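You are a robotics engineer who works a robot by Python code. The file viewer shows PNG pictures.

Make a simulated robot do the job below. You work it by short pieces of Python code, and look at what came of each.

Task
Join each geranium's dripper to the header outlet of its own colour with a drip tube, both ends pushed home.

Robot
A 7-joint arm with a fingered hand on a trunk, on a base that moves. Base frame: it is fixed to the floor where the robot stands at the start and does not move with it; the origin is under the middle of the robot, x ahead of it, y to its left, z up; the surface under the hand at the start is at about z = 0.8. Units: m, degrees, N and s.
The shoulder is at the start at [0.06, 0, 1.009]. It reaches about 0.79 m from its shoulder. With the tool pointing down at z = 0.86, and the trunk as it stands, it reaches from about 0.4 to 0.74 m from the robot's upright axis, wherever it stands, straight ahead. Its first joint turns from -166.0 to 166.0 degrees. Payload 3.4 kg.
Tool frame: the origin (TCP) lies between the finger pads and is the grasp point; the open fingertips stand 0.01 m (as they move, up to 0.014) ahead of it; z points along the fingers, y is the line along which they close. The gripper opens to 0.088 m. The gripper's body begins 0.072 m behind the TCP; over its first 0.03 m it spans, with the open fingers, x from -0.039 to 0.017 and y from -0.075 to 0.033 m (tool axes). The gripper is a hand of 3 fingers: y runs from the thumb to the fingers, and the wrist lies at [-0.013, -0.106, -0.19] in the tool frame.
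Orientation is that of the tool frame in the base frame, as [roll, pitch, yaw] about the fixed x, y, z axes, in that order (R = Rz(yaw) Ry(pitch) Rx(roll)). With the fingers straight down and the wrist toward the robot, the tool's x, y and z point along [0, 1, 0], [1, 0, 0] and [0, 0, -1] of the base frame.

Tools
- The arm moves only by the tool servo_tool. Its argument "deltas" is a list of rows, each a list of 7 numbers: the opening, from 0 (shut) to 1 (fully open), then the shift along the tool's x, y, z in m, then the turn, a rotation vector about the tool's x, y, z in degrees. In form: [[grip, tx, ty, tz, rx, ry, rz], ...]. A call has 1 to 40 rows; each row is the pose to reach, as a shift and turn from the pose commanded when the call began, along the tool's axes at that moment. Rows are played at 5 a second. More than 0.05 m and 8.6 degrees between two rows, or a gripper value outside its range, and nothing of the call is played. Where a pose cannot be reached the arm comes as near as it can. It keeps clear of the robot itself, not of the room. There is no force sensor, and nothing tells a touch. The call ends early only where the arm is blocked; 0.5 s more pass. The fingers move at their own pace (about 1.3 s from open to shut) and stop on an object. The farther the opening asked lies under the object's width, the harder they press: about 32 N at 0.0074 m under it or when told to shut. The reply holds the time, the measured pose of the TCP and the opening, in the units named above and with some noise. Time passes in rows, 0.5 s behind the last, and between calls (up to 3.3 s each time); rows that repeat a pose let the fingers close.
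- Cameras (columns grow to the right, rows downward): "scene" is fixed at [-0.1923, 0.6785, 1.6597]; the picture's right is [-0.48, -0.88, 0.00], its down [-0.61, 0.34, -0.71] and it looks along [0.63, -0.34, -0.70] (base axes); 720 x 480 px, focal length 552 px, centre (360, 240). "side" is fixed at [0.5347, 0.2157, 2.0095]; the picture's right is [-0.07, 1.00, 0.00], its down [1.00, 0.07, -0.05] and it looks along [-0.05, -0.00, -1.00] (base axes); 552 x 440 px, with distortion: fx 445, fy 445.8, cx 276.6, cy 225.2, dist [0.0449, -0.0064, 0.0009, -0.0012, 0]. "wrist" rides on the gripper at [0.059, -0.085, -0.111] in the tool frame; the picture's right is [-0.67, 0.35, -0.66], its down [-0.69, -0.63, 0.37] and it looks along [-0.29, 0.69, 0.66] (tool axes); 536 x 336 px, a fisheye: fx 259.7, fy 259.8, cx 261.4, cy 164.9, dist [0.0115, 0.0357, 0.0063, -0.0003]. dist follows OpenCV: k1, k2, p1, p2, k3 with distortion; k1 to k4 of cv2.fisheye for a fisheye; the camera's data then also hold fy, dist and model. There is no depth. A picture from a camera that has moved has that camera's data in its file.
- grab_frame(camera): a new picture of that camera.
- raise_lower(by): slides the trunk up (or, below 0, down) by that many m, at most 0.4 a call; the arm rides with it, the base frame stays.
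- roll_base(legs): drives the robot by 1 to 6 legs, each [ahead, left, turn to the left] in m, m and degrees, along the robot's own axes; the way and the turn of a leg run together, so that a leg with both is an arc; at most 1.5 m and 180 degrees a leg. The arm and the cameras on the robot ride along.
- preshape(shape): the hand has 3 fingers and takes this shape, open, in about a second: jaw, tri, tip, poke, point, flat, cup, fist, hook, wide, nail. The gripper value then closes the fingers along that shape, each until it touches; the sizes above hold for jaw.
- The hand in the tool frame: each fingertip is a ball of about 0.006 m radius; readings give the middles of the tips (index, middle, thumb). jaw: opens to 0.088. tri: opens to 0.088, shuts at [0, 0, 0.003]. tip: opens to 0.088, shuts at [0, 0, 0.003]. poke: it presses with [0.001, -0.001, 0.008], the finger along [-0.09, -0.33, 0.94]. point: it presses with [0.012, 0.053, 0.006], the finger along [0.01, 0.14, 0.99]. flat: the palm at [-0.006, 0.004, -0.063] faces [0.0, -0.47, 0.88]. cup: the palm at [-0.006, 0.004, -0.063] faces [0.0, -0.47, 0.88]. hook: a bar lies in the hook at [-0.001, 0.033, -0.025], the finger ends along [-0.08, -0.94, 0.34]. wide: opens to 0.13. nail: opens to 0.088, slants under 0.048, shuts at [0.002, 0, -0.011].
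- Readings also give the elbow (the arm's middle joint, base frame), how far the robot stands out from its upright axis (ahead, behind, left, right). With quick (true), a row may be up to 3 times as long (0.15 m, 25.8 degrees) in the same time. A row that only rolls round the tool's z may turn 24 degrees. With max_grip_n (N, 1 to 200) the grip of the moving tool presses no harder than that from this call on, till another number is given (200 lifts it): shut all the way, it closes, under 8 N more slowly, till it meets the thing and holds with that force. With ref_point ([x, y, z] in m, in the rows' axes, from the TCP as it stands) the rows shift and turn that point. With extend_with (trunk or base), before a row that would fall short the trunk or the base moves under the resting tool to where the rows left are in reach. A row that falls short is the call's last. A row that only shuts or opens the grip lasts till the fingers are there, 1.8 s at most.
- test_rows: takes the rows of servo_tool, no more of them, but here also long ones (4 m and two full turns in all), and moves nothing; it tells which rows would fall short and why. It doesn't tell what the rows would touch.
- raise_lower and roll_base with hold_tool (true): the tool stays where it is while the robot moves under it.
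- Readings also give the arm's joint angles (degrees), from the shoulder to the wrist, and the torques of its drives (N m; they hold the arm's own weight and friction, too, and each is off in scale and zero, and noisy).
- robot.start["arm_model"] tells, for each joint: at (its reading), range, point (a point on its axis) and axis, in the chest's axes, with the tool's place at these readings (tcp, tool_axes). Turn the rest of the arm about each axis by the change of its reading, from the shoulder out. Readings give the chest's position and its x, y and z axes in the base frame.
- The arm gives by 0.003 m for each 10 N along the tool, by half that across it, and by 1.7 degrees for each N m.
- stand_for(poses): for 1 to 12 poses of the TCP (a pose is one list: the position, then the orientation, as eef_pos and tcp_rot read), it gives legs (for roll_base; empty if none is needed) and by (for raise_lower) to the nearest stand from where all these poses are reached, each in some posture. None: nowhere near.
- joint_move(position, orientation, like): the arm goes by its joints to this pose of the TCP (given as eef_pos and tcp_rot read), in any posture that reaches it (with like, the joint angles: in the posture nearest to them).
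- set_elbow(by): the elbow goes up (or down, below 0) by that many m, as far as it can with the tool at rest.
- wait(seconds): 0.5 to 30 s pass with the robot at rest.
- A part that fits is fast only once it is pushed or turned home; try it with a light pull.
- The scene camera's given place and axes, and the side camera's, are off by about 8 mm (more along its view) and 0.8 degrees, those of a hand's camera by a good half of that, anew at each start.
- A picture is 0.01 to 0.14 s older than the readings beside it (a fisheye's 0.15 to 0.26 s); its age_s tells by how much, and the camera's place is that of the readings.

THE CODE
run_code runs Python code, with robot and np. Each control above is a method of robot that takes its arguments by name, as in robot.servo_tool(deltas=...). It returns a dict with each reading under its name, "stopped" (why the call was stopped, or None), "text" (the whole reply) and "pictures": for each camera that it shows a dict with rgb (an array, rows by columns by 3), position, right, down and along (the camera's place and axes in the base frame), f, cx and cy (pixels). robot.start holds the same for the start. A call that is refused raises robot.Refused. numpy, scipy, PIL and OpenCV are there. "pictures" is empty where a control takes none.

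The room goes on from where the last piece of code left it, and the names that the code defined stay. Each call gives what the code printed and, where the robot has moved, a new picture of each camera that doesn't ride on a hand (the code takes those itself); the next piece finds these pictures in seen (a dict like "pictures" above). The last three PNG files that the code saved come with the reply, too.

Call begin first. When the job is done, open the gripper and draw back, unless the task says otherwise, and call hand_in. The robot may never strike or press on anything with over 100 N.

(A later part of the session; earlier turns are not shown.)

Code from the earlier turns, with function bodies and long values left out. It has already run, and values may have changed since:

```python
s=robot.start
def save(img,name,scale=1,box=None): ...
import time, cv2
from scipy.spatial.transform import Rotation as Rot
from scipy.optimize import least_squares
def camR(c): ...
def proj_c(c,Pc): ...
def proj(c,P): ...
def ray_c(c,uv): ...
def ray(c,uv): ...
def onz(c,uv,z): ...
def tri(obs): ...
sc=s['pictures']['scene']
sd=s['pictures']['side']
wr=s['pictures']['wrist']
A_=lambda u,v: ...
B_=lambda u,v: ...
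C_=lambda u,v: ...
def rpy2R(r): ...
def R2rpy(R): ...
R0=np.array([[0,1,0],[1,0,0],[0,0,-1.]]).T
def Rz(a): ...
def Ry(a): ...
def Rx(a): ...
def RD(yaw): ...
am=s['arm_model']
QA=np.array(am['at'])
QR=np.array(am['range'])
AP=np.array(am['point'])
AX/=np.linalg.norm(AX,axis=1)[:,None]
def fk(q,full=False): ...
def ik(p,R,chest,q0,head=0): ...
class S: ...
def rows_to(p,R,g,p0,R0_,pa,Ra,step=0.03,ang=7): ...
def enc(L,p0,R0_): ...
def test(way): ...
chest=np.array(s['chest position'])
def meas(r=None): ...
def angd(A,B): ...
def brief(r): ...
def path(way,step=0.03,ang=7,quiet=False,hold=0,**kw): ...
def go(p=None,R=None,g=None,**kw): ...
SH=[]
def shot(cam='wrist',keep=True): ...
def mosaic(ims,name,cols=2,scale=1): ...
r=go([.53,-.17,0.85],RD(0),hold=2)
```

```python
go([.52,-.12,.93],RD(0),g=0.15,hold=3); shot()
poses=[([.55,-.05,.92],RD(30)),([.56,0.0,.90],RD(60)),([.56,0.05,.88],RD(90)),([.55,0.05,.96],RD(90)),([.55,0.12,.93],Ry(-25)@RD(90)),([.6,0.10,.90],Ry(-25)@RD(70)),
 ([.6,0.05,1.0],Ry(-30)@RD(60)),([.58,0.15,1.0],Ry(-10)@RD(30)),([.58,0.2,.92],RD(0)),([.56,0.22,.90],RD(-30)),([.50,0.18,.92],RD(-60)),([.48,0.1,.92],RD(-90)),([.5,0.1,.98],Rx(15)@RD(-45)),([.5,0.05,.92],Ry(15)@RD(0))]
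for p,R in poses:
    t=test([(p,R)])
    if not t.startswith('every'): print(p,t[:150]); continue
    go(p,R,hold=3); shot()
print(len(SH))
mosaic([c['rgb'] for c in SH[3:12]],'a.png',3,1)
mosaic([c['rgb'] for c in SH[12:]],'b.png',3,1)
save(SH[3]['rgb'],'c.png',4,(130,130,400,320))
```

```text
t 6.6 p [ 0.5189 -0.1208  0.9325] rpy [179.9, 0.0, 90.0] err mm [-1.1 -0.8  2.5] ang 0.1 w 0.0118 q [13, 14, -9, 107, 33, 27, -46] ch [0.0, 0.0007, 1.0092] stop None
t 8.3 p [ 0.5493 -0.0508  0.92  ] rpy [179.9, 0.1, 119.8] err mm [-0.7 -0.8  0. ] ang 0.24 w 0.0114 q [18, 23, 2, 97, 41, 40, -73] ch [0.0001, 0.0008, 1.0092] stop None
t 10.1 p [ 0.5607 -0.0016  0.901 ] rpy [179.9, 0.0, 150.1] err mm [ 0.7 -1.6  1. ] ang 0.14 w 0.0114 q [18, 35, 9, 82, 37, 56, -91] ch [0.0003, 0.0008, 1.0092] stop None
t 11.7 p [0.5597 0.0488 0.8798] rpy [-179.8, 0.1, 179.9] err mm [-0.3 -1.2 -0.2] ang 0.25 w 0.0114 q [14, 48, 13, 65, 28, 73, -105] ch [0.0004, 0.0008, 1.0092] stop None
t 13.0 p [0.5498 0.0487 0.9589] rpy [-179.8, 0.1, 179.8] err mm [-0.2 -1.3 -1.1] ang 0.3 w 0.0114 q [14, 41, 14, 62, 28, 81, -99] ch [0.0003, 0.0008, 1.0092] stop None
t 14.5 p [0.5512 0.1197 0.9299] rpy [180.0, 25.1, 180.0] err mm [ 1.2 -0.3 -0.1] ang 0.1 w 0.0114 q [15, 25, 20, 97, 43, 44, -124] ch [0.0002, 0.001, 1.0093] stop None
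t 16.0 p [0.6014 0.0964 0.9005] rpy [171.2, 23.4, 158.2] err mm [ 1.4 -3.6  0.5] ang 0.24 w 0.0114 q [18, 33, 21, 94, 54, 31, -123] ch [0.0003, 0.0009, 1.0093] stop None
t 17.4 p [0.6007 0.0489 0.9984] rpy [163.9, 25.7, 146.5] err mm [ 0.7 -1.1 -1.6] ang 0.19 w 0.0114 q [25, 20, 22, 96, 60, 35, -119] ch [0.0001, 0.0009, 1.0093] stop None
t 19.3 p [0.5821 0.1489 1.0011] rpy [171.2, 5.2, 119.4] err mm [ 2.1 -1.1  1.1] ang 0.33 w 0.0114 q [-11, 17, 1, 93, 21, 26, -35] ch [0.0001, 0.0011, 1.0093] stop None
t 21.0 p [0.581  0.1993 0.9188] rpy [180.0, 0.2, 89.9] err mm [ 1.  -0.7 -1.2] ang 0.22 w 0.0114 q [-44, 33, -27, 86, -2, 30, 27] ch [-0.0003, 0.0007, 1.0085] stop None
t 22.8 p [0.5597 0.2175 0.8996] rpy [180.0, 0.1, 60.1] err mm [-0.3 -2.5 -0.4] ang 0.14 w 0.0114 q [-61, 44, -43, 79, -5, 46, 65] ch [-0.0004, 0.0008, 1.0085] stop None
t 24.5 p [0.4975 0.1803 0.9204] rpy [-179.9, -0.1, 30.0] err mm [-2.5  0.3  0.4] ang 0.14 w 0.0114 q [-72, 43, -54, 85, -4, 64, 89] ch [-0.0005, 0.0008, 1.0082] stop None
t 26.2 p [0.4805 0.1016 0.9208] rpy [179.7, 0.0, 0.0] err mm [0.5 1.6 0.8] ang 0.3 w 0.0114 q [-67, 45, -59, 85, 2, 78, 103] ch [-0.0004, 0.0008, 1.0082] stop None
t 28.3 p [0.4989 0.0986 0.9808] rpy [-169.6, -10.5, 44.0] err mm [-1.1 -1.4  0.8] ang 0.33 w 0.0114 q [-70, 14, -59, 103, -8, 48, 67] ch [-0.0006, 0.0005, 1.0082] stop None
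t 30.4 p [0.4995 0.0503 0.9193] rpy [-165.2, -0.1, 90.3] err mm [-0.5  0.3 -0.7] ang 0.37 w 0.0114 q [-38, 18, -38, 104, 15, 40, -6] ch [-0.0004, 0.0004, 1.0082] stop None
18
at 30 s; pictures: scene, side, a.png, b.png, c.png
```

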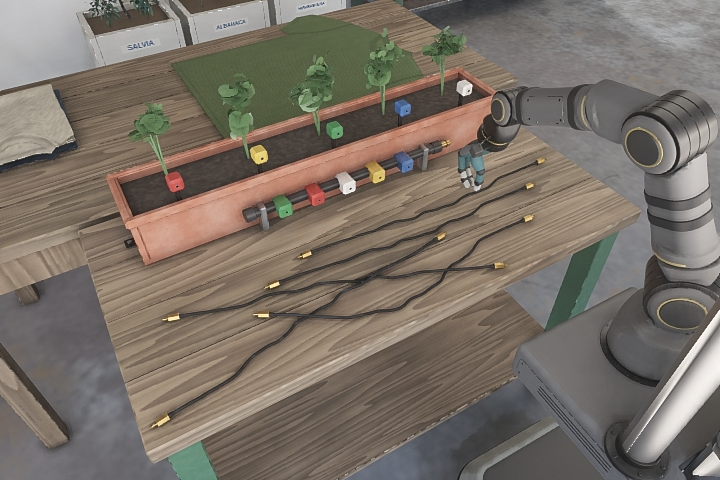

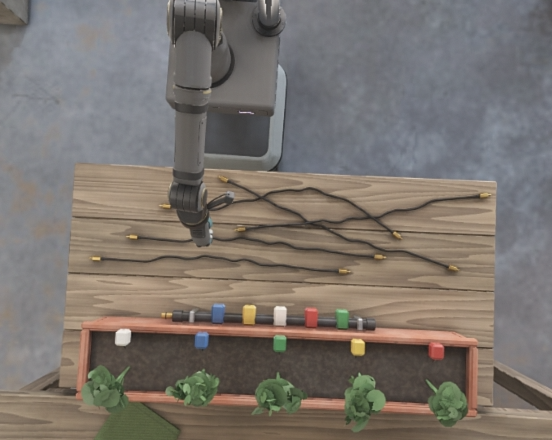

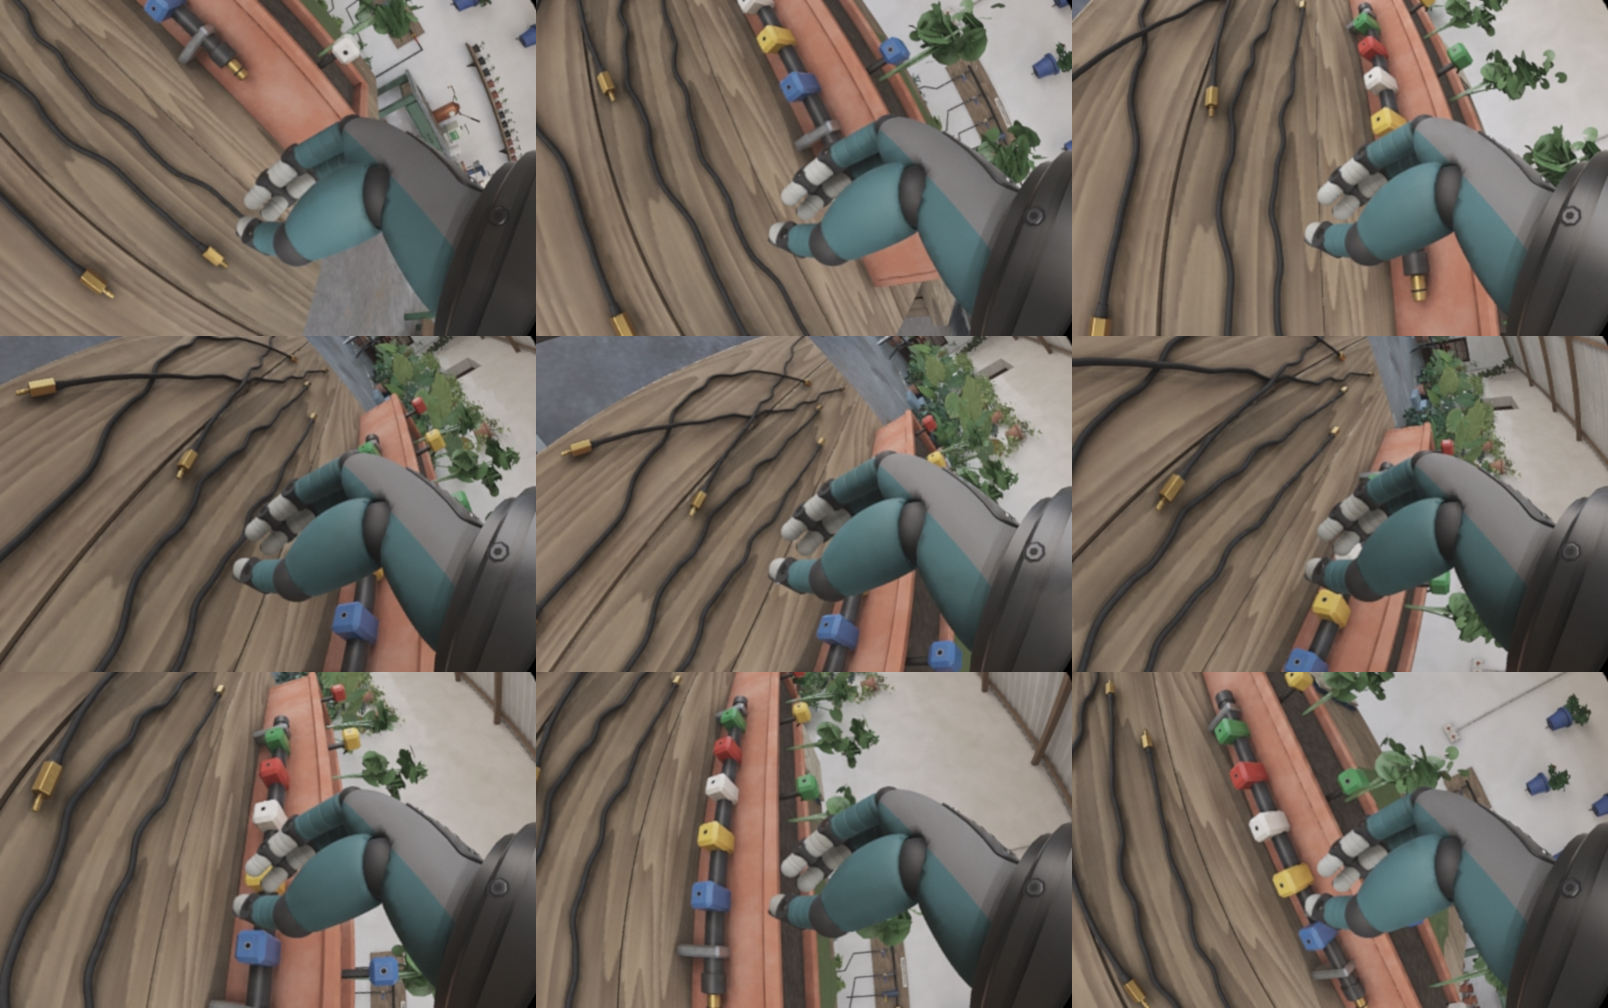

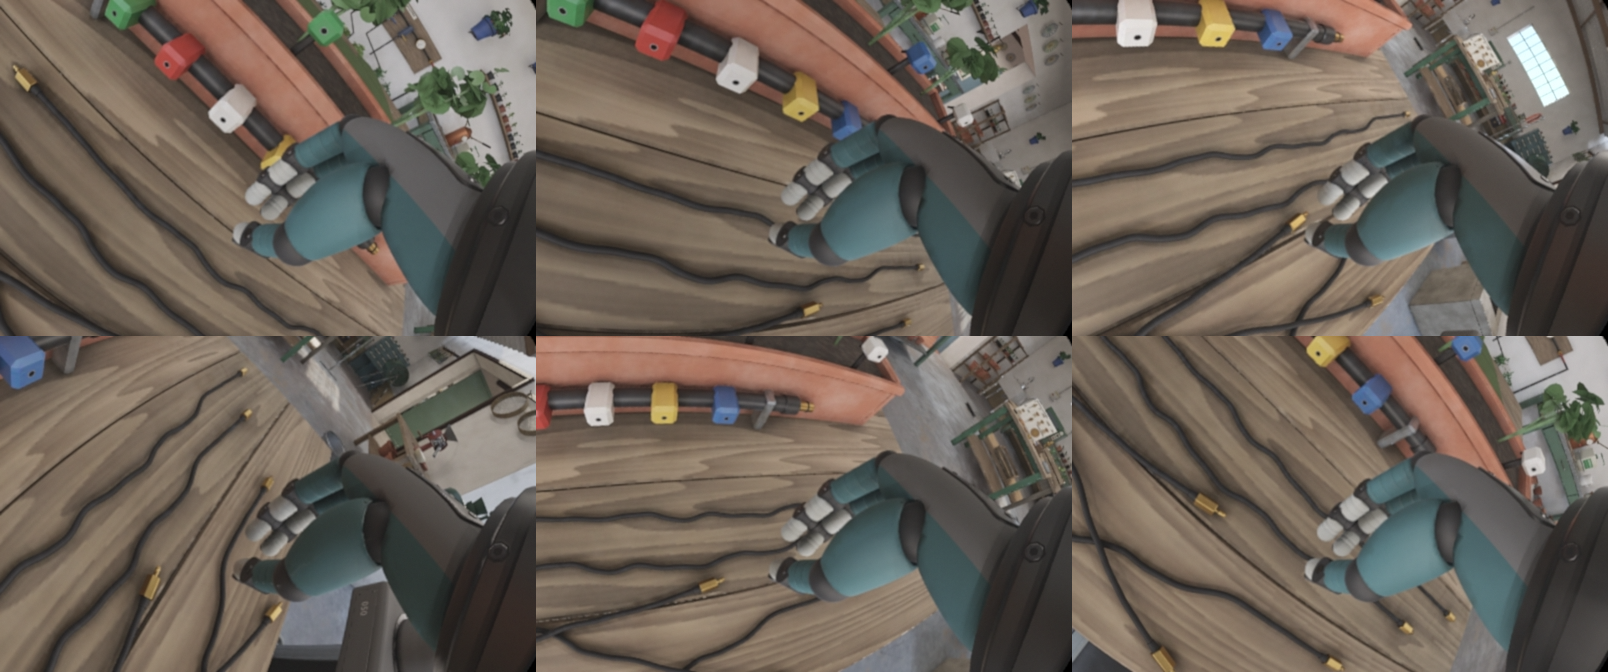

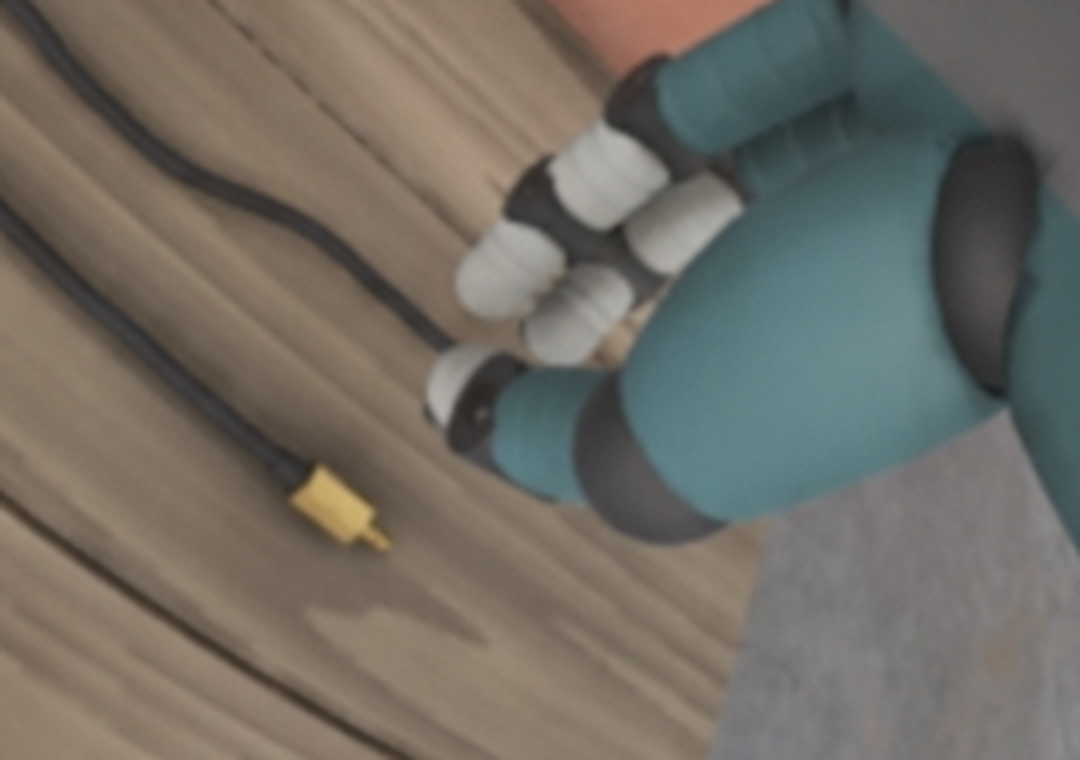

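```python
for c in SH:
    o=[]
    for p,R in (c['cmd'],c['meas']):
        o+= [np.round(R.T@(c['position']-p)*1000,1), np.round(R2rpy(R.T@camR(c)),2)]
    pf,Rf=fk(np.array(c['q'])); pf=pf+np.array(c['chest'])
    print(*o,np.round((pf-c['cmd'][0])*1000,1),c['age_s'])
```

```text
[  59.1  -82.6 -112.5] [ 28.96  41.   152.52] [  60.1  -83.9 -111.4] [ 28.72  40.91 152.37] [ 1.9 -0.6  2.1] 0.239
[  60.4  -83.1 -111.9] [ 29.06  40.87 152.6 ] [  60.   -81.9 -113.2] [ 28.94  40.82 152.52] [0.3 0.6 0.7] 0.247
[  59.6  -82.6 -110.8] [ 29.04  41.02 152.55] [  57.8  -84.1 -109.9] [ 28.92  40.97 152.48] [1.9 1.3 1.4] 0.229
[  58.3  -82.9 -113.8] [ 29.06  41.01 152.53] [  59.1  -81.6 -111.4] [ 28.94  40.97 152.46] [ 0.6 -0.6  2.2] 0.243
[  58.1  -84.8 -110.1] [ 28.86  41.25 152.69] [  57.9  -83.8 -110.3] [ 28.8   41.12 152.45] [-0.1 -0.4  1.2] 0.257
[  56.4  -84.9 -110. ] [ 28.96  40.89 152.39] [  58.   -83.6 -109.1] [ 28.85  40.84 152.42] [ 2.1 -0.8  1.8] 0.237
[  58.3  -84.9 -110.3] [ 28.6   41.03 152.44] [  57.7  -84.2 -110.3] [ 28.89  41.03 152.54] [ 0.8 -2.1  0.2] 0.252
[  58.6  -84.6 -108.9] [ 28.78  40.94 152.74] [  57.9  -83.9 -109.8] [ 29.07  40.94 152.73] [ 1.2 -0.8 -0.3] 0.25
[  58.5  -85.2 -109.8] [ 29.    40.99 152.47] [  59.3  -84.9 -110.5] [ 29.06  40.9  152.51] [0.2 0.3 0.4] 0.247
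[  56.7  -85.9 -110.5] [ 28.49  40.81 152.09] [  59.4  -83.4 -110.3] [ 28.75  40.93 152.34] [ 0.5 -2.3  1.3] 0.228
[  56.8  -84.4 -109. ] [ 29.12  41.06 152.43] [  57.5  -83.  -110.9] [ 29.02  41.03 152.54] [ 1.2 -0.5 -0.2] 0.243
[  58.3  -83.7 -109.6] [ 29.1   41.31 152.79] [  59.6  -85.1 -109.3] [ 29.14  41.04 152.63] [ 2.2 -0.9  0.6] 0.24
[  58.7  -83.4 -109.3] [ 28.89  41.02 152.59] [  58.9  -84.5 -110.7] [ 29.01  40.85 152.57] [ 0.4 -0.9 -0.6] 0.237
[  59.   -82.9 -110. ] [ 28.9   40.92 152.47] [  61.3  -83.8 -110.5] [ 28.96  40.83 152.61] [-0.  -1.2 -0. ] 0.235
[  58.1  -84.5 -108.9] [ 28.98  40.86 152.47] [  60.3  -83.1 -108.2] [ 29.03  40.99 152.51] [-1.4 -1.2 -0.7] 0.232
[  60.7  -86.1 -111.6] [ 29.47  40.97 152.79] [  60.2  -83.9 -111.2] [ 29.12  40.83 152.55] [1.3 1.7 1.4] 0.23
[  57.4  -83.4 -111.2] [ 29.07  41.15 152.63] [  58.9  -82.8 -110.6] [ 28.71  40.96 152.37] [-0.5 -1.4  0.6] 0.26
[  58.2  -84.8 -111. ] [ 29.1   40.98 152.36] [  58.4  -83.8 -112.1] [ 28.86  40.9  152.52] [-0.  -1.1 -0.4] 0.257
at 30 s; pictures: none, as the robot has not moved
```

```python
from scipy import ndimage as ndi
HE_t=np.mean([c['cmd'][1].T@(c['position']-c['cmd'][0]) for c in SH],0); HE_R=Rot.from_matrix([c['cmd'][1].T@camR(c) for c in SH]).mean().as_matrix()
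HE0=(HE_t.copy(),HE_R.copy()); print(HE_t,R2rpy(HE_R))
def wcam(c,p=None,R=None):
    if p is None: p,R=c.get('pose',c['cmd'])
    d=dict(c); Rc=R@HE_R; d['position']=p+R@HE_t; d['right'],d['down'],d['along']=Rc.T; return d
def handmask(c,dil=6):
    m=np.zeros(c['rgb'].shape[:2],np.uint8)
    poly=[(228,225),(240,185),(275,150),(340,112),(400,122),(480,178),(536,145),(536,336),(425,336),(385,245),(300,272),(250,255)] if c.get('open',0)==0 else [(198,290),(260,245),(275,215),(300,185),(262,160),(270,145),(340,110),(400,122),(480,178),(536,145),(536,336),(425,336),(385,245),(300,282),(215,314)]
    cv2.fillPoly(m,[np.array(poly)],1); return ndi.binary_dilation(m,iterations=dil)
for c in SH[:3]: c['open']=1
def findhole(c,uv,rad=7,sig=1.0):
    g=c['rgb'].astype(float).max(2)
    u,v=int(round(uv[0])),int(round(uv[1])); H,W=g.shape
    if not(5<u<W-5 and 5<v<H-5): return None
    cl=ndi.grey_closing(g,footprint=cv2.getStructuringElement(cv2.MORPH_ELLIPSE,(13,13)))
    d=(cl-g)/(cl+20); 
    ds=ndi.gaussian_filter(d,sig); yy,xx=np.mgrid[:H,:W]
    sc_=np.where((xx-uv[0])**2+(yy-uv[1])**2<=rad**2,ds,0); v,u=np.unravel_index(sc_.argmax(),g.shape)
    pk=d[v,u]
    if pk<0.2: return None
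    lab,_=ndi.label(d>0.35*pk); m=lab==lab[v,u]
    if m.sum()>130: return None
    w=(d-0.35*pk)*m
    return np.array([(w*xx).sum(),(w*yy).sum()])/w.sum()
HO={'Hg':[0.678,0.388,0.853],'Hr':[0.678,0.309,0.853],'Hw':[0.678,0.23,0.853],'Hy':[0.678,0.151,0.853],'Hb':[0.678,0.072,0.853]}
print(tri([(wcam(SH[4]),(795-536,87)),(wcam(SH[6]),(346,614-336)),(wcam(SH[9]),(247,945-672)),(wcam(SH[15]),(31,373-336))]))
print(tri([(wcam(SH[12]),(166,63)),(wcam(SH[13]),(653-536,46)),(wcam(SH[9]),(269,770-672)),(wcam(SH[11]),(1239-1072,774-672))]))
print(tri([(wcam(SH[4]),(889-536,49)),(wcam(SH[7]),(940-536,652-336)),(wcam(SH[9]),(381,970-672)),(wcam(SH[13]),(920-536,63))]))
```

```text
[ 0.0584 -0.0842 -0.1105] [ 28.9685  41.0047 152.5305]
(array([0.6947, 0.0818, 0.8531]), [array([-5.1, -0.3]), array([-1.8,  1. ]), array([2.9, 1.4]), array([-1. , -5.5])])
(array([0.6947, 0.3243, 0.8476]), [array([ 1.9, -0.1]), array([-0.4, -2.7]), array([-1.9, -2.1]), array([0.6, 1.3])])
(array([0.752 , 0.066 , 0.9693]), [array([0.6, 0.8]), array([-1. ,  0.1]), array([ 0.7, -1.3]), array([ 0.1, -0. ])])
at 30 s; pictures: none, as the robot has not moved
```

```python
HO={'Hb':[.695,.082,.851],'Hy':[.695,.162,.851],'Hw':[.695,.243,.85],'Hr':[.695,.324,.849],'Hg':[.695,.404,.849],'Dw':[.752,-.115,.969],'Db':[.752,.066,.969],'Dg':[.752,.245,.969],'Dy':[.752,.425,.969],'Dr':[.752,.605,.969]}
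HO={k:np.array(v) for k,v in HO.items()}
def crop(img,uv,h=20,sc=4,marks=()):
    u,v=int(round(uv[0])),int(round(uv[1])); P=np.pad(img,((h+50,h+50),(h+50,h+50),(0,0)))
    c=np.ascontiguousarray(P[v+50:v+50+2*h,u+50:u+50+2*h]); c=cv2.resize(c,None,fx=sc,fy=sc,interpolation=cv2.INTER_CUBIC)
    for m,col in marks:
        x=(m[0]-(u-h)+.5)*sc-.5; y=(m[1]-(v-h)+.5)*sc-.5
        cv2.circle(c,(int(x*16),int(y*16)),24,col,-1,cv2.LINE_AA,4)
    return c
def detect_holes(idx,rad=7,maxd=0.42):
    out=[]; ims=[]
    for i in idx:
        c=SH[i]; w=wcam(c); hm=handmask(c,3)
        for k,P in HO.items():
            uv=proj(w,P); d=P-w['position']
            if not(6<uv[0]<530 and 6<uv[1]<330) or hm[int(uv[1]),int(uv[0])] or np.linalg.norm(d)>maxd or d[0]/np.linalg.norm(d)<0.35: continue
            h=findhole(c,uv,rad)
            if h is None: continue
            out.append((i,k,h)); im=crop(c['rgb'],h,14,4,[(h,(255,0,255))]); cv2.putText(im,f'{len(out)-1}:{i}{k}',(2,12),0,0.4,(0,255,255),1); ims.append(im)
    return out,ims
OB,ims=detect_holes(range(len(SH)))
mosaic(ims,'a.png',12)
```

```text
at 30 s; pictures: a.png
```

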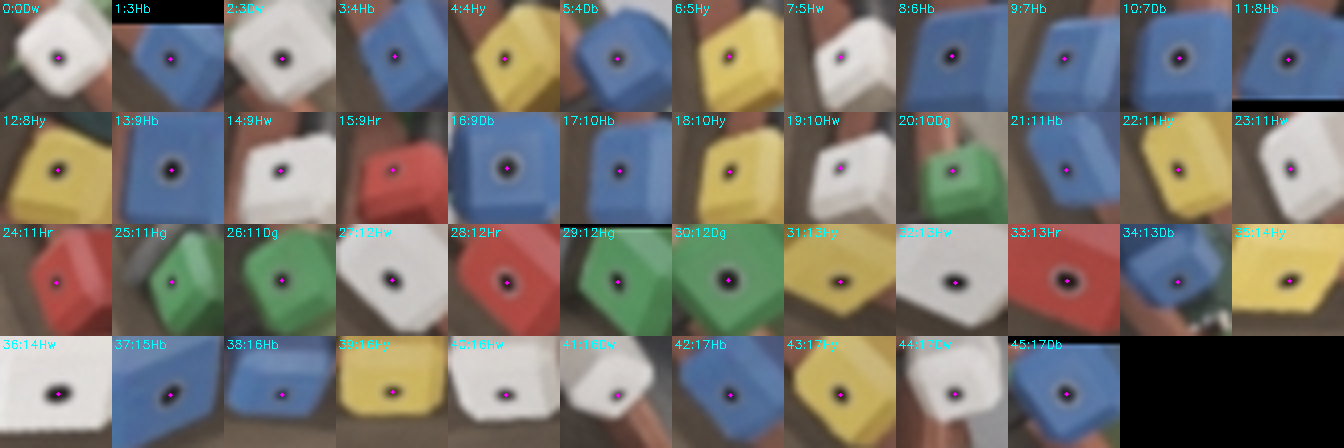

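```python
def rv2R(v): return Rot.from_rotvec(v).as_matrix()
def ba(OB,idx,PM=None,fixHE=False,sp=0.0007,sr=0.15,verbose=True):
    global HE_t,HE_R,ZT
    keys=sorted({k for _,k,_ in OB}); n=len(idx); ii={i:j for j,i in enumerate(idx)}
    t0,R0h=(HE_t.copy(),HE_R.copy()) if fixHE else HE0
    def unpack(x):
        ht=t0+x[:3]*1e-3; hR=R0h@rv2R(x[3:6]*1e-3); ps=[]
        for j,i in enumerate(idx):
            p,R=SH[i]['cmd']; d=x[9+6*j:15+6*j]; ps.append((p+d[:3]*1e-3,rv2R(d[3:]*1e-3)@R))
        pts={k:HO[k]+x[9+6*n+3*j:12+6*n+3*j]*1e-3 for j,k in enumerate(keys)}
        return ht,hR,x[6:9],ps,pts
    def f(x,ret=False):
        ht,hR,pl,ps,pts=unpack(x); cs=[(p+R@ht,R@hR) for p,R in ps]; res=[]
        for i,k,uv in OB:
            o,Rc=cs[ii[i]]; res.append((proj_c(SH[i],(pts[k]-o)@Rc)[0]-uv)/0.2)
        r1=np.concatenate(res); r2=[]
        if PM:
            def hit(i,dc):
                o,Rc=cs[ii[i]]; d=dc@Rc.T; nrm=np.array([-pl[1]*1e-3,-pl[2]*1e-3,1]); c0=0.8+pl[0]*1e-3-pl[1]*1e-3*0.5-pl[2]*1e-3*0.2
                return o+d*((c0-o@nrm)/(d@nrm))[:,None]
            for (a,b),(da,db,W) in PM.items():
                e=(hit(a,da)-hit(b,db))[:,:2]*1000; r2.append(np.einsum('nij,nj->ni',W,e).ravel())
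        r2=np.concatenate(r2) if r2 else np.zeros(0)
        pr=[x[:3]/(0.01 if fixHE else 5),x[3:6]/(0.01 if fixHE else 10),x[6:9]/np.array([20,3,3])]
        for j,i in enumerate(idx):
            d=x[9+6*j:15+6*j]; pr.append(d[:3]/(sp*1e3)); pr.append(d[3:]/(sr*17.45))
        pr.append(x[9+6*n:]/50)
        if ret: return r1*0.2,r2
        rob=lambda r:np.sign(r)*np.sqrt(4*np.log1p(r*r/4))
        return np.concatenate([rob(r1) if ROB else r1,rob(r2)]+pr)
    x=np.zeros(9+6*n+3*len(keys))
    if not fixHE: x[:3]=(HE_t-t0)*1e3; x[3:6]=Rot.from_matrix(R0h.T@HE_R).as_rotvec()*1e3
    x[6]=(ZT-0.8)*1e3
    for j,i in enumerate(idx):
        if 'pose' in SH[i]:
            x[9+6*j:12+6*j]=(SH[i]['pose'][0]-SH[i]['cmd'][0])*1e3; x[12+6*j:15+6*j]=Rot.from_matrix(SH[i]['pose'][1]@SH[i]['cmd'][1].T).as_rotvec()*1e3
    r=least_squares(f,x,method='lm',max_nfev=2500,x_scale=1.0,diff_step=None); ht,hR,pl,ps,pts=unpack(r.x)
    cov=np.linalg.inv(r.jac.T@r.jac); sd_=np.sqrt(np.diag(cov))
    HE_t,HE_R=ht,hR
    if PM: ZT=0.8+pl[0]*1e-3
    for j,i in enumerate(idx): SH[i]['pose']=ps[j]
    HO.update(pts); r1,r2=f(r.x,True)
    if verbose:
        print('HE',r.x[:6],'sd',sd_[:6],'plane',pl,sd_[6:9]); print('rms px',r1.std(),np.abs(r1).max(),'tex',r2.std() if len(r2) else 0,np.median(np.abs(r2)) if len(r2) else 0)
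        for j,k in enumerate(keys): print(k,pts[k],np.round(sd_[9+6*n+3*j:12+6*n+3*j],2))
        for j,i in enumerate(idx): print(i,np.round(r.x[9+6*j:12+6*j],1),np.round(r.x[12+6*j:15+6*j]/17.45,2))
    return r1
ZT=0.8; ROB=False
t=time.time(); r1=ba(OB,list(range(len(SH)))); print(time.time()-t)
def ortho(c,x0,x1,y0,y1,res=0.001,z=None,img=None,w=None):
    xs=np.arange(x0,x1-1e-9,res); ys=np.arange(y0,y1-1e-9,res); X,Y=np.meshgrid(xs,ys,indexing='ij')
    P=np.c_[X.ravel(),Y.ravel(),np.full(X.size,ZT if z is None else z)]
    w=w or (wcam(c) if c.get('model')=='fisheye' else c)
    uv=proj(w,P).reshape(*X.shape,2).astype(np.float32)
    return cv2.remap(c['rgb'] if img is None else img,uv[...,0],uv[...,1],cv2.INTER_CUBIC if img is None else cv2.INTER_NEAREST),uv
mosaic([ortho(SH[i],.33,.70,-.3,.3)[0] for i in (0,2,4,6,9,12,15,16,17)],'a.png',3,0.9)
```

```text
HE [-0.4982  0.4394 -0.247   3.0683 -2.701   0.0175] sd [0.7144 0.5199 1.3138 2.4236 1.8805 1.9262] plane [-0. -0. -0.] [20.  3.  3.]
rms px 2.027397218004888 6.530613414317443 tex 0 0
Db [0.7448 0.0639 0.9714] [0.72 0.63 1.28]
Dg [0.7383 0.2439 0.9723] [0.98 0.7  1.36]
Dw [ 0.7496 -0.1158  0.9711] [1.26 0.86 1.3 ]
Hb [0.6938 0.0829 0.8516] [0.52 0.5  1.31]
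Hg [0.6825 0.4014 0.8539] [2.56 2.23 2.72]
Hr [0.6861 0.3224 0.8526] [0.93 0.67 1.46]
Hw [0.6889 0.2427 0.8521] [0.63 0.53 1.36]
Hy [0.6916 0.1629 0.8517] [0.5  0.51 1.34]
0 [ 0. -0.  0.] [ 0.   -0.01 -0.  ]
1 [0. 0. 0.] [-0. -0.  0.]
2 [0. 0. 0.] [ 0.  0. -0.]
3 [0.3 0.1 0.7] [ 0.09 -0.11 -0.02]
4 [-0.  -0.5 -0.1] [-0.07  0.   -0.05]
5 [-0.3  0.6  0.5] [ 0.09 -0.04  0.12]
6 [-0.3 -0.2 -0.5] [-0.02  0.06 -0.01]
7 [ 0.  -0.4 -0.4] [-0.03  0.05 -0.05]
8 [-0.3  0.4 -0.1] [0.05 0.03 0.04]
9 [-0.1 -0.6  0.6] [-0.05 -0.08 -0.01]
10 [ 0.2  0.4 -0.3] [-0.06 -0.02  0.  ]
11 [ 1.4 -0.1  0.6] [ 0.03 -0.2  -0.1 ]
12 [-0.3 -0.2 -0.4] [-0.02  0.06 -0.02]
13 [-0.1  0.  -0.4] [ 0.09  0.08 -0.01]
14 [-0.9  0.1 -0.7] [ 0.06  0.16 -0.05]
15 [1.2 0.4 0.8] [ 0.01 -0.21  0.08]
16 [-0.7 -1.   0. ] [-0.1   0.07 -0.1 ]
17 [-0.2  1.1 -0.2] [0.07 0.06 0.18]
3.1340317726135254
at 30 s; pictures: a.png
```

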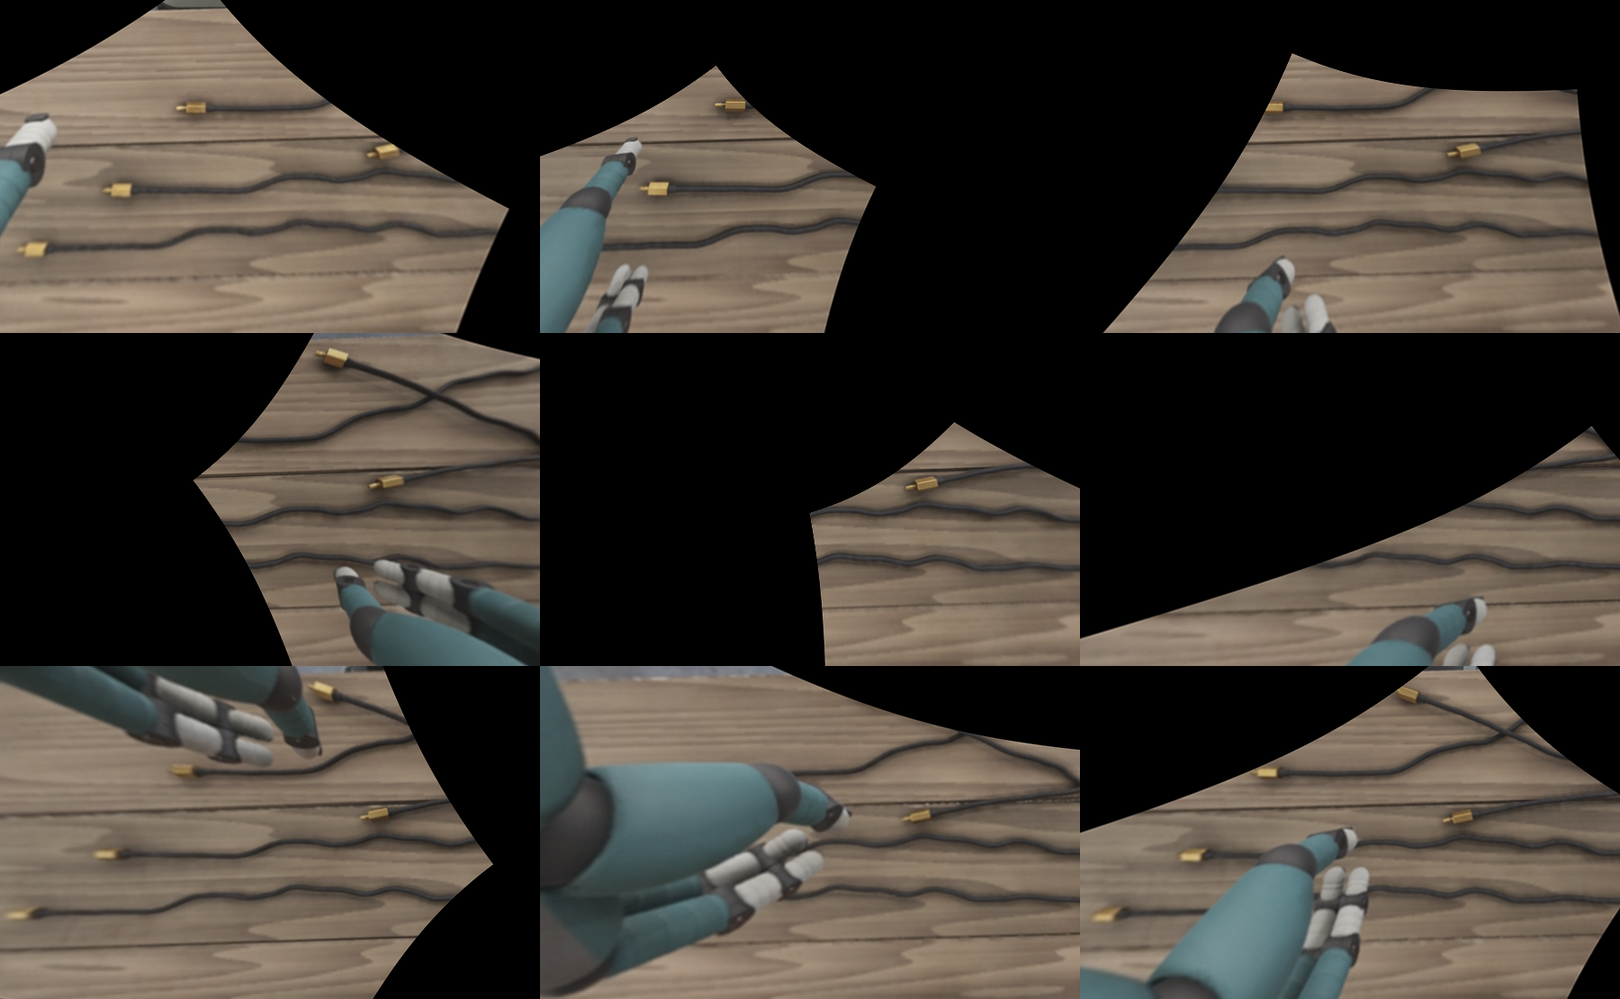

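```python
import inspect
def prep(i,box,res=0.001):
    c=SH[i]; o,uv=ortho(c,*box,res=res)
    H,W=c['rgb'].shape[:2]
    ok=(uv[...,0]>3)&(uv[...,0]<W-4)&(uv[...,1]>3)&(uv[...,1]<H-4)
    hm=cv2.remap(handmask(c).astype(np.uint8),uv[...,0],uv[...,1],cv2.INTER_NEAREST)>0
    f=o.astype(float); r,g,b=f[...,0],f[...,1],f[...,2]
    wood=(r>g*1.06)&(r<g*1.33)&(b>0.62*g)&(b<0.93*g)&(g>45)
    bad=ndi.binary_opening(~wood,iterations=1)
    ok&=~hm&~ndi.binary_dilation(bad,iterations=5)
    J=np.stack([np.gradient(uv[...,0]),np.gradient(uv[...,1])]).transpose(2,3,0,1)
    smin=np.linalg.svd(J,compute_uv=False)[...,1]
    ok&=smin>0.45
    L=np.log(f.mean(2)+5); m=ok.astype(float)
    ng=lambda s_:ndi.gaussian_filter(L*m,s_)/(ndi.gaussian_filter(m,s_)+1e-6)
    return (ng(1.3)-ng(4)).astype(np.float32),ndi.binary_erosion(ok,iterations=2),smin
def texmatch(idx,box=(.35,.665,-.29,.55),res=0.001,hx=12,hy=24):
    D={i:prep(i,box) for i in idx}; PM={}; cnt=0
    for ai,a in enumerate(idx):
        for b in idx[ai+1:]:
            A,ma,_=D[a]; B,mb,_=D[b]; m=ma&mb
            if m.sum()<2000: continue
            gx,gy=np.gradient(A); L=[]
            for x in range(hx,A.shape[0]-hx,2*hx):
                for y in range(hy,A.shape[1]-hy,2*hy):
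                    sl=np.s_[x-hx:x+hx,y-hy:y+hy]; mm=m[sl]
                    if mm.mean()<0.45: continue
                    xi,yi=np.nonzero(mm); xi=xi+x-hx; yi=yi+y-hy
                    a0=A[xi,yi]; Jm=np.c_[gx[xi,yi],gy[xi,yi],a0,np.ones(len(a0))]; d=np.zeros(2)
                    for it in range(6):
                        bb=ndi.map_coordinates(B,[xi+d[0],yi+d[1]],order=1)
                        co=np.linalg.lstsq(Jm,bb,rcond=None)[0]
                        if co[2]<0.2: break
                        d-=np.clip(co[:2]/co[2],-1.5,1.5)
                    if co[2]<0.2 or np.abs(d).max()>5: continue
                    cc=np.corrcoef(a0,bb)[0,1]
                    if cc<0.85: continue
                    sig=a0.std()*np.sqrt(1-cc**2)/cc; C=np.linalg.inv(Jm[:,:2].T@Jm[:,:2])*sig**2*40+np.eye(2)*0.12**2
                    w_=(gx[xi,yi]**2+gy[xi,yi]**2); cx_,cy_=(w_*xi).sum()/w_.sum(),(w_*yi).sum()/w_.sum()
                    Pa=np.array([box[0]+cx_*res,box[2]+cy_*res,ZT]); Pb=Pa+np.r_[d*res,0]
                    wa,wb=wcam(SH[a]),wcam(SH[b])
                    L.append(((Pa-wa['position'])@camR(wa),(Pb-wb['position'])@camR(wb),np.linalg.cholesky(np.linalg.inv(C)).T))
            if L: PM[a,b]=tuple(np.array(z) for z in zip(*L)); cnt+=len(L)
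    print('matches',cnt,'pairs',len(PM)); return PM
idx=list(range(18))
for it in range(2):
    t=time.time(); PM=texmatch(idx); ba(OB,idx,PM,verbose=it==1); print(time.time()-t,ZT)
print(np.round([proj(wcam(SH[i]),HO[k])-uv for i,k,uv in OB],2).std(0))
```

```text
matches 2773 pairs 147
51.184908390045166 0.802589741612033
matches 2861 pairs 149
HE [ 0.3055  1.6435 -0.2656 -1.1445 -3.0043  0.5607] sd [0.2915 0.2827 0.9506 1.1074 0.8387 1.0833] plane [2.5496 0.8576 3.3589] [0.9749 0.8212 0.7393]
rms px 0.17926963569861146 0.4560732994615364 tex 1.4011776690552156 0.6961553775261797
Db [0.7438 0.0636 0.9714] [0.45 0.36 0.97]
Dg [0.7373 0.2427 0.9716] [0.6  0.43 0.99]
Dw [ 0.7485 -0.1151  0.9709] [0.6  0.48 1.  ]
Hb [0.6932 0.0825 0.8519] [0.36 0.3  0.98]
Hg [0.6821 0.3986 0.8543] [1.65 1.45 1.85]
Hr [0.6854 0.3205 0.853 ] [0.53 0.46 1.02]
Hw [0.6881 0.2414 0.8526] [0.41 0.37 0.99]
Hy [0.6906 0.1621 0.8523] [0.37 0.33 0.98]
0 [0.4 0.5 0.4] [0.13 0.08 0.1 ]
1 [-0.5  2.4  0.2] [0.26 0.23 0.18]
2 [1.6 3.1 0.6] [0.24 0.07 0.1 ]
3 [0.5 0.2 1.3] [0.14 0.02 0.12]
4 [-0.9 -0.2  0.2] [-0.14 -0.19 -0.11]
5 [0.1 0.6 1. ] [ 0.1  -0.03  0.17]
6 [-0.7 -0.8 -0.3] [-0.05 -0.15 -0.22]
7 [ 0.1  0.1 -1.2] [-0.12 -0.08 -0.38]
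8 [-0.4 -0.1  0.7] [-0.    0.08 -0.03]
9 [-0.4 -1.4  1.4] [-0.08  0.01 -0.04]
10 [ 0.8 -0.2 -1.4] [ 0.06 -0.14  0.21]
11 [ 1.6 -0.5 -0.5] [-0.02 -0.3  -0.19]
12 [ 0.  -1.4 -0.9] [-0.06  0.16 -0.1 ]
13 [-0.4 -1.4 -0.7] [-0.05  0.07  0.01]
14 [-1.9 -1.3 -1.1] [0.29 0.06 0.04]
15 [1.  1.7 1.3] [-0.33 -0.07 -0.08]
16 [-0.5 -1.7 -0.5] [-0.2   0.1  -0.03]
17 [-0.4  0.4 -0.3] [ 0.1  -0.1   0.29]
45.84779906272888 0.8025495747162843
[0.1546 0.1595]
at 30 s; pictures: none, as the robot has not moved
```

```python
sc=shot('scene',False); sd=shot('side',False)
save(sc['rgb'],'a.png',3,(300,200,720,480))
save(sd['rgb'],'b.png',4,(130,0,330,200))
for p,R in [([.40,-.1,1.0],Ry(30)@RD(-60)),([.42,-.1,1.0],Ry(35)@RD(90)),([.35,-.2,1.0],Ry(30)@RD(60)),([.35,-.3,.95],Ry(20)@RD(90))]:
    print(test([(p,R)])[:150]); w=wcam(SH[0],np.array(p),R); print(w['position'],w['along'],proj(w,[.27,0,.2]))
```

```text
every row is in reach
fingertips at the last pose, as now bent (base frame): [[0.407, -0.11, 0.991], [0.396, -0.116, 0.999], [0.392, -0.09, 1.001]]
[0.4637 0.0008 1.0911] [-0.2449 -0.7423 -0.6238] [ 36.0828 186.3023]
would fall short: row 1 (row 1: joint 6 at its end (1 is at the shoulder); short by 0.009 m and 4.0 degrees; the last pose is in reach with the trunk 
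[ 0.4355 -0.1825  1.1244] [-0.1469  0.6927 -0.7061] [195.2797 299.8172]
every row is in reach
fingertips at the last pose, as now bent (base frame): [[0.349, -0.187, 0.996], [0.36, -0.195, 0.991], [0.342, -0.212, 1.001]]
[ 0.3256 -0.2421  1.142 ] [ 0.1822  0.4576 -0.8703] [196.1269 222.1414]
would fall short: row 1 (row 1: joint 6 at its end (1 is at the shoulder); short by 0.022 m and 5.0 degrees; the last pose is in reach with the trunk 
[ 0.3327 -0.3825  1.0742] [ 0.0409  0.6927 -0.72  ] [190.0111 229.2273]
at 30 s; pictures: scene, side, a.png, b.png
```

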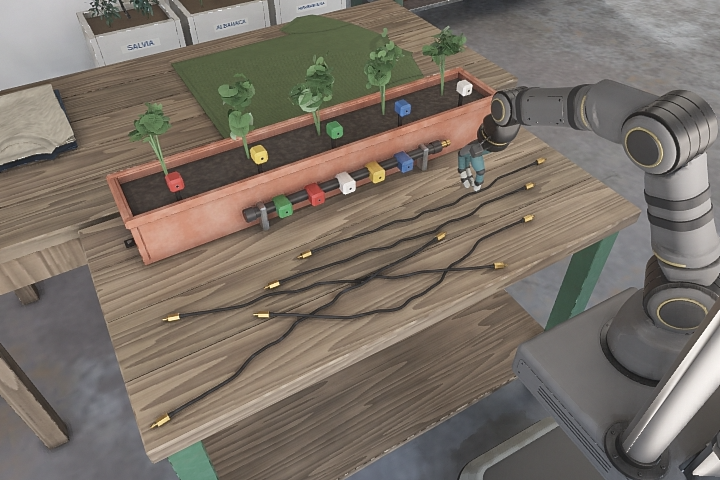

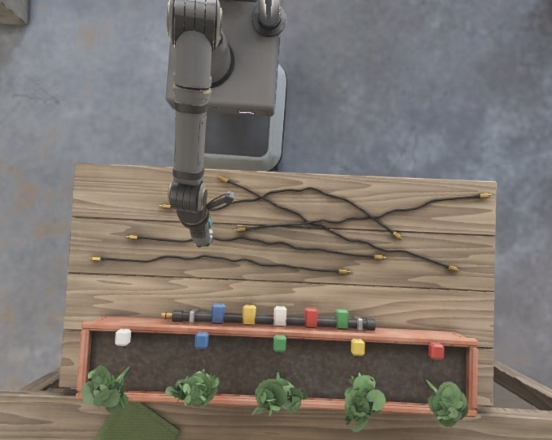

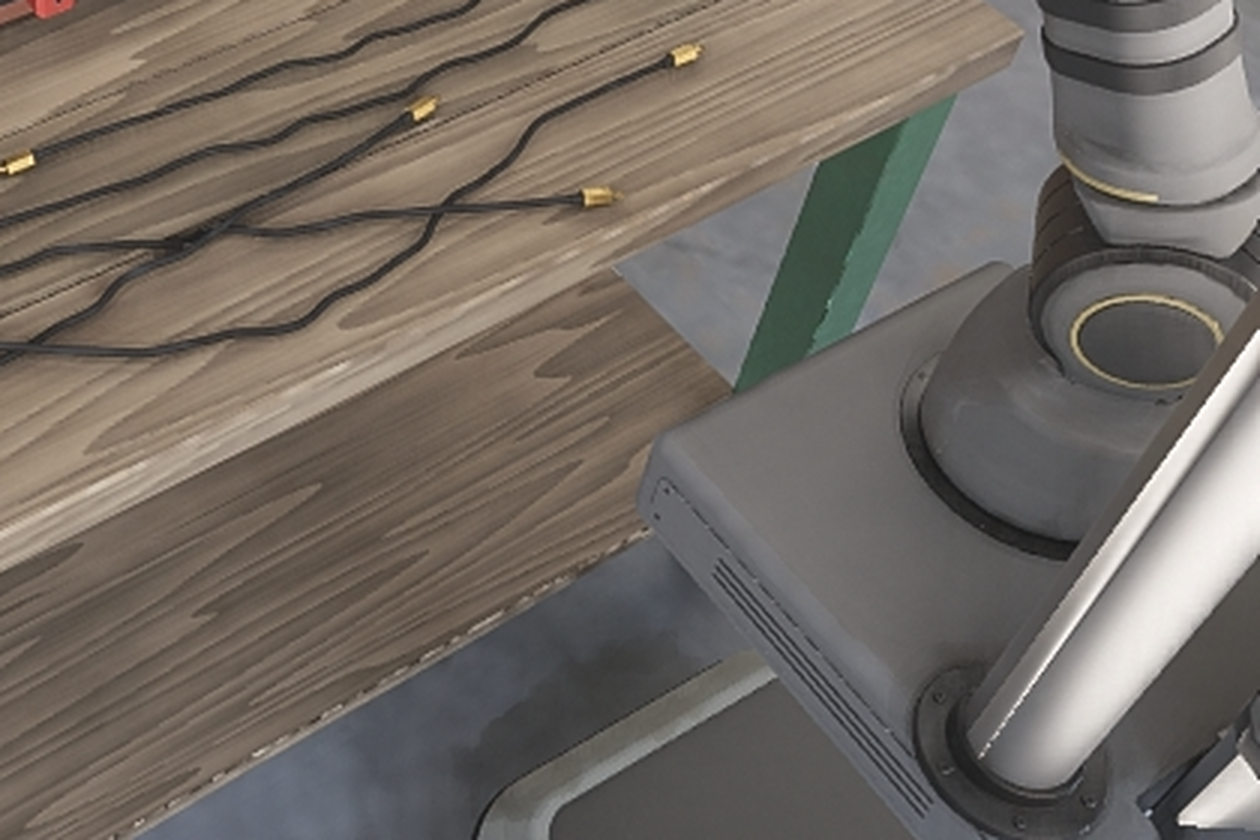

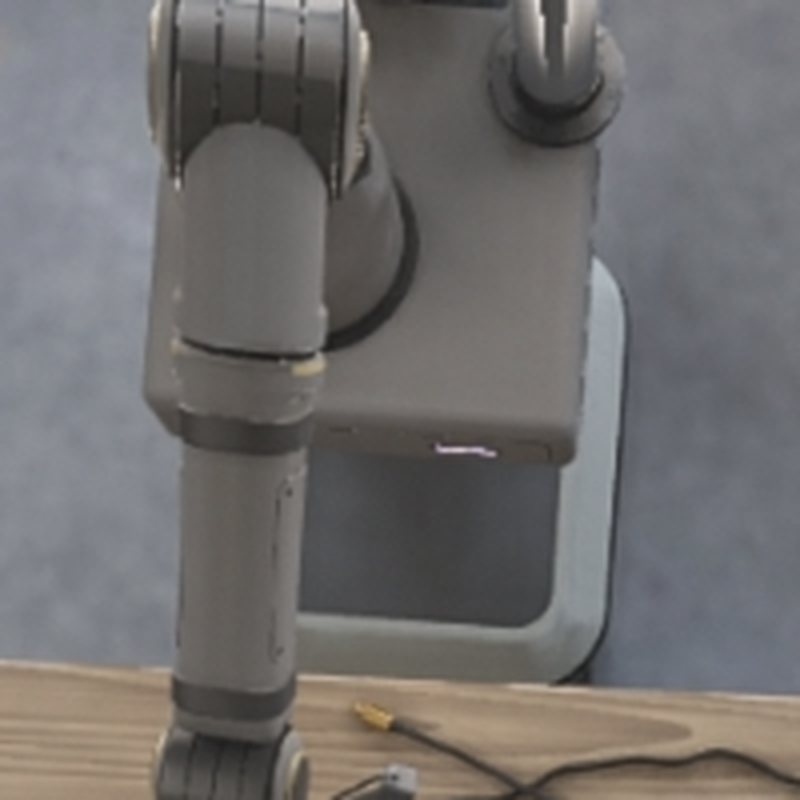

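```python
go([.45,-.1,1.0],RD(20),hold=0)
go([.35,-.2,1.0],Ry(30)@RD(60),hold=3); a=shot()
go([.29,-.32,1.0],Ry(22)@RD(50),hold=3); b=shot()
save(a['rgb'],'a.png',2.5); save(b['rgb'],'b.png',2.5)
```

```text
t 32.2 p [ 0.4479 -0.1036  0.9994] rpy [179.7, 0.1, 110.2] err mm [-2.1 -3.6 -0.6] ang 0.37 w 0.0114 q [-18, -1, -45, 112, 36, 48, -67] ch [-0.0006, 0.001, 1.0092] stop None
t 34.5 p [ 0.3514 -0.2016  0.9999] rpy [-163.9, -25.7, 146.4] err mm [ 1.4 -1.6 -0.1] ang 0.1 w 0.0114 q [10, 35, -46, 76, 36, 111, -106] ch [-0.0006, -0.0, 1.0099] stop None
t 36.3 p [ 0.2894 -0.3214  0.9991] rpy [-165.5, -16.7, 137.8] err mm [-0.6 -1.4 -0.9] ang 0.09 w 0.0114 q [30, 40, -49, 67, 40, 111, -117] ch [-0.0007, -0.0003, 1.0097] stop None
at 36 s; pictures: scene, side, a.png, b.png
```

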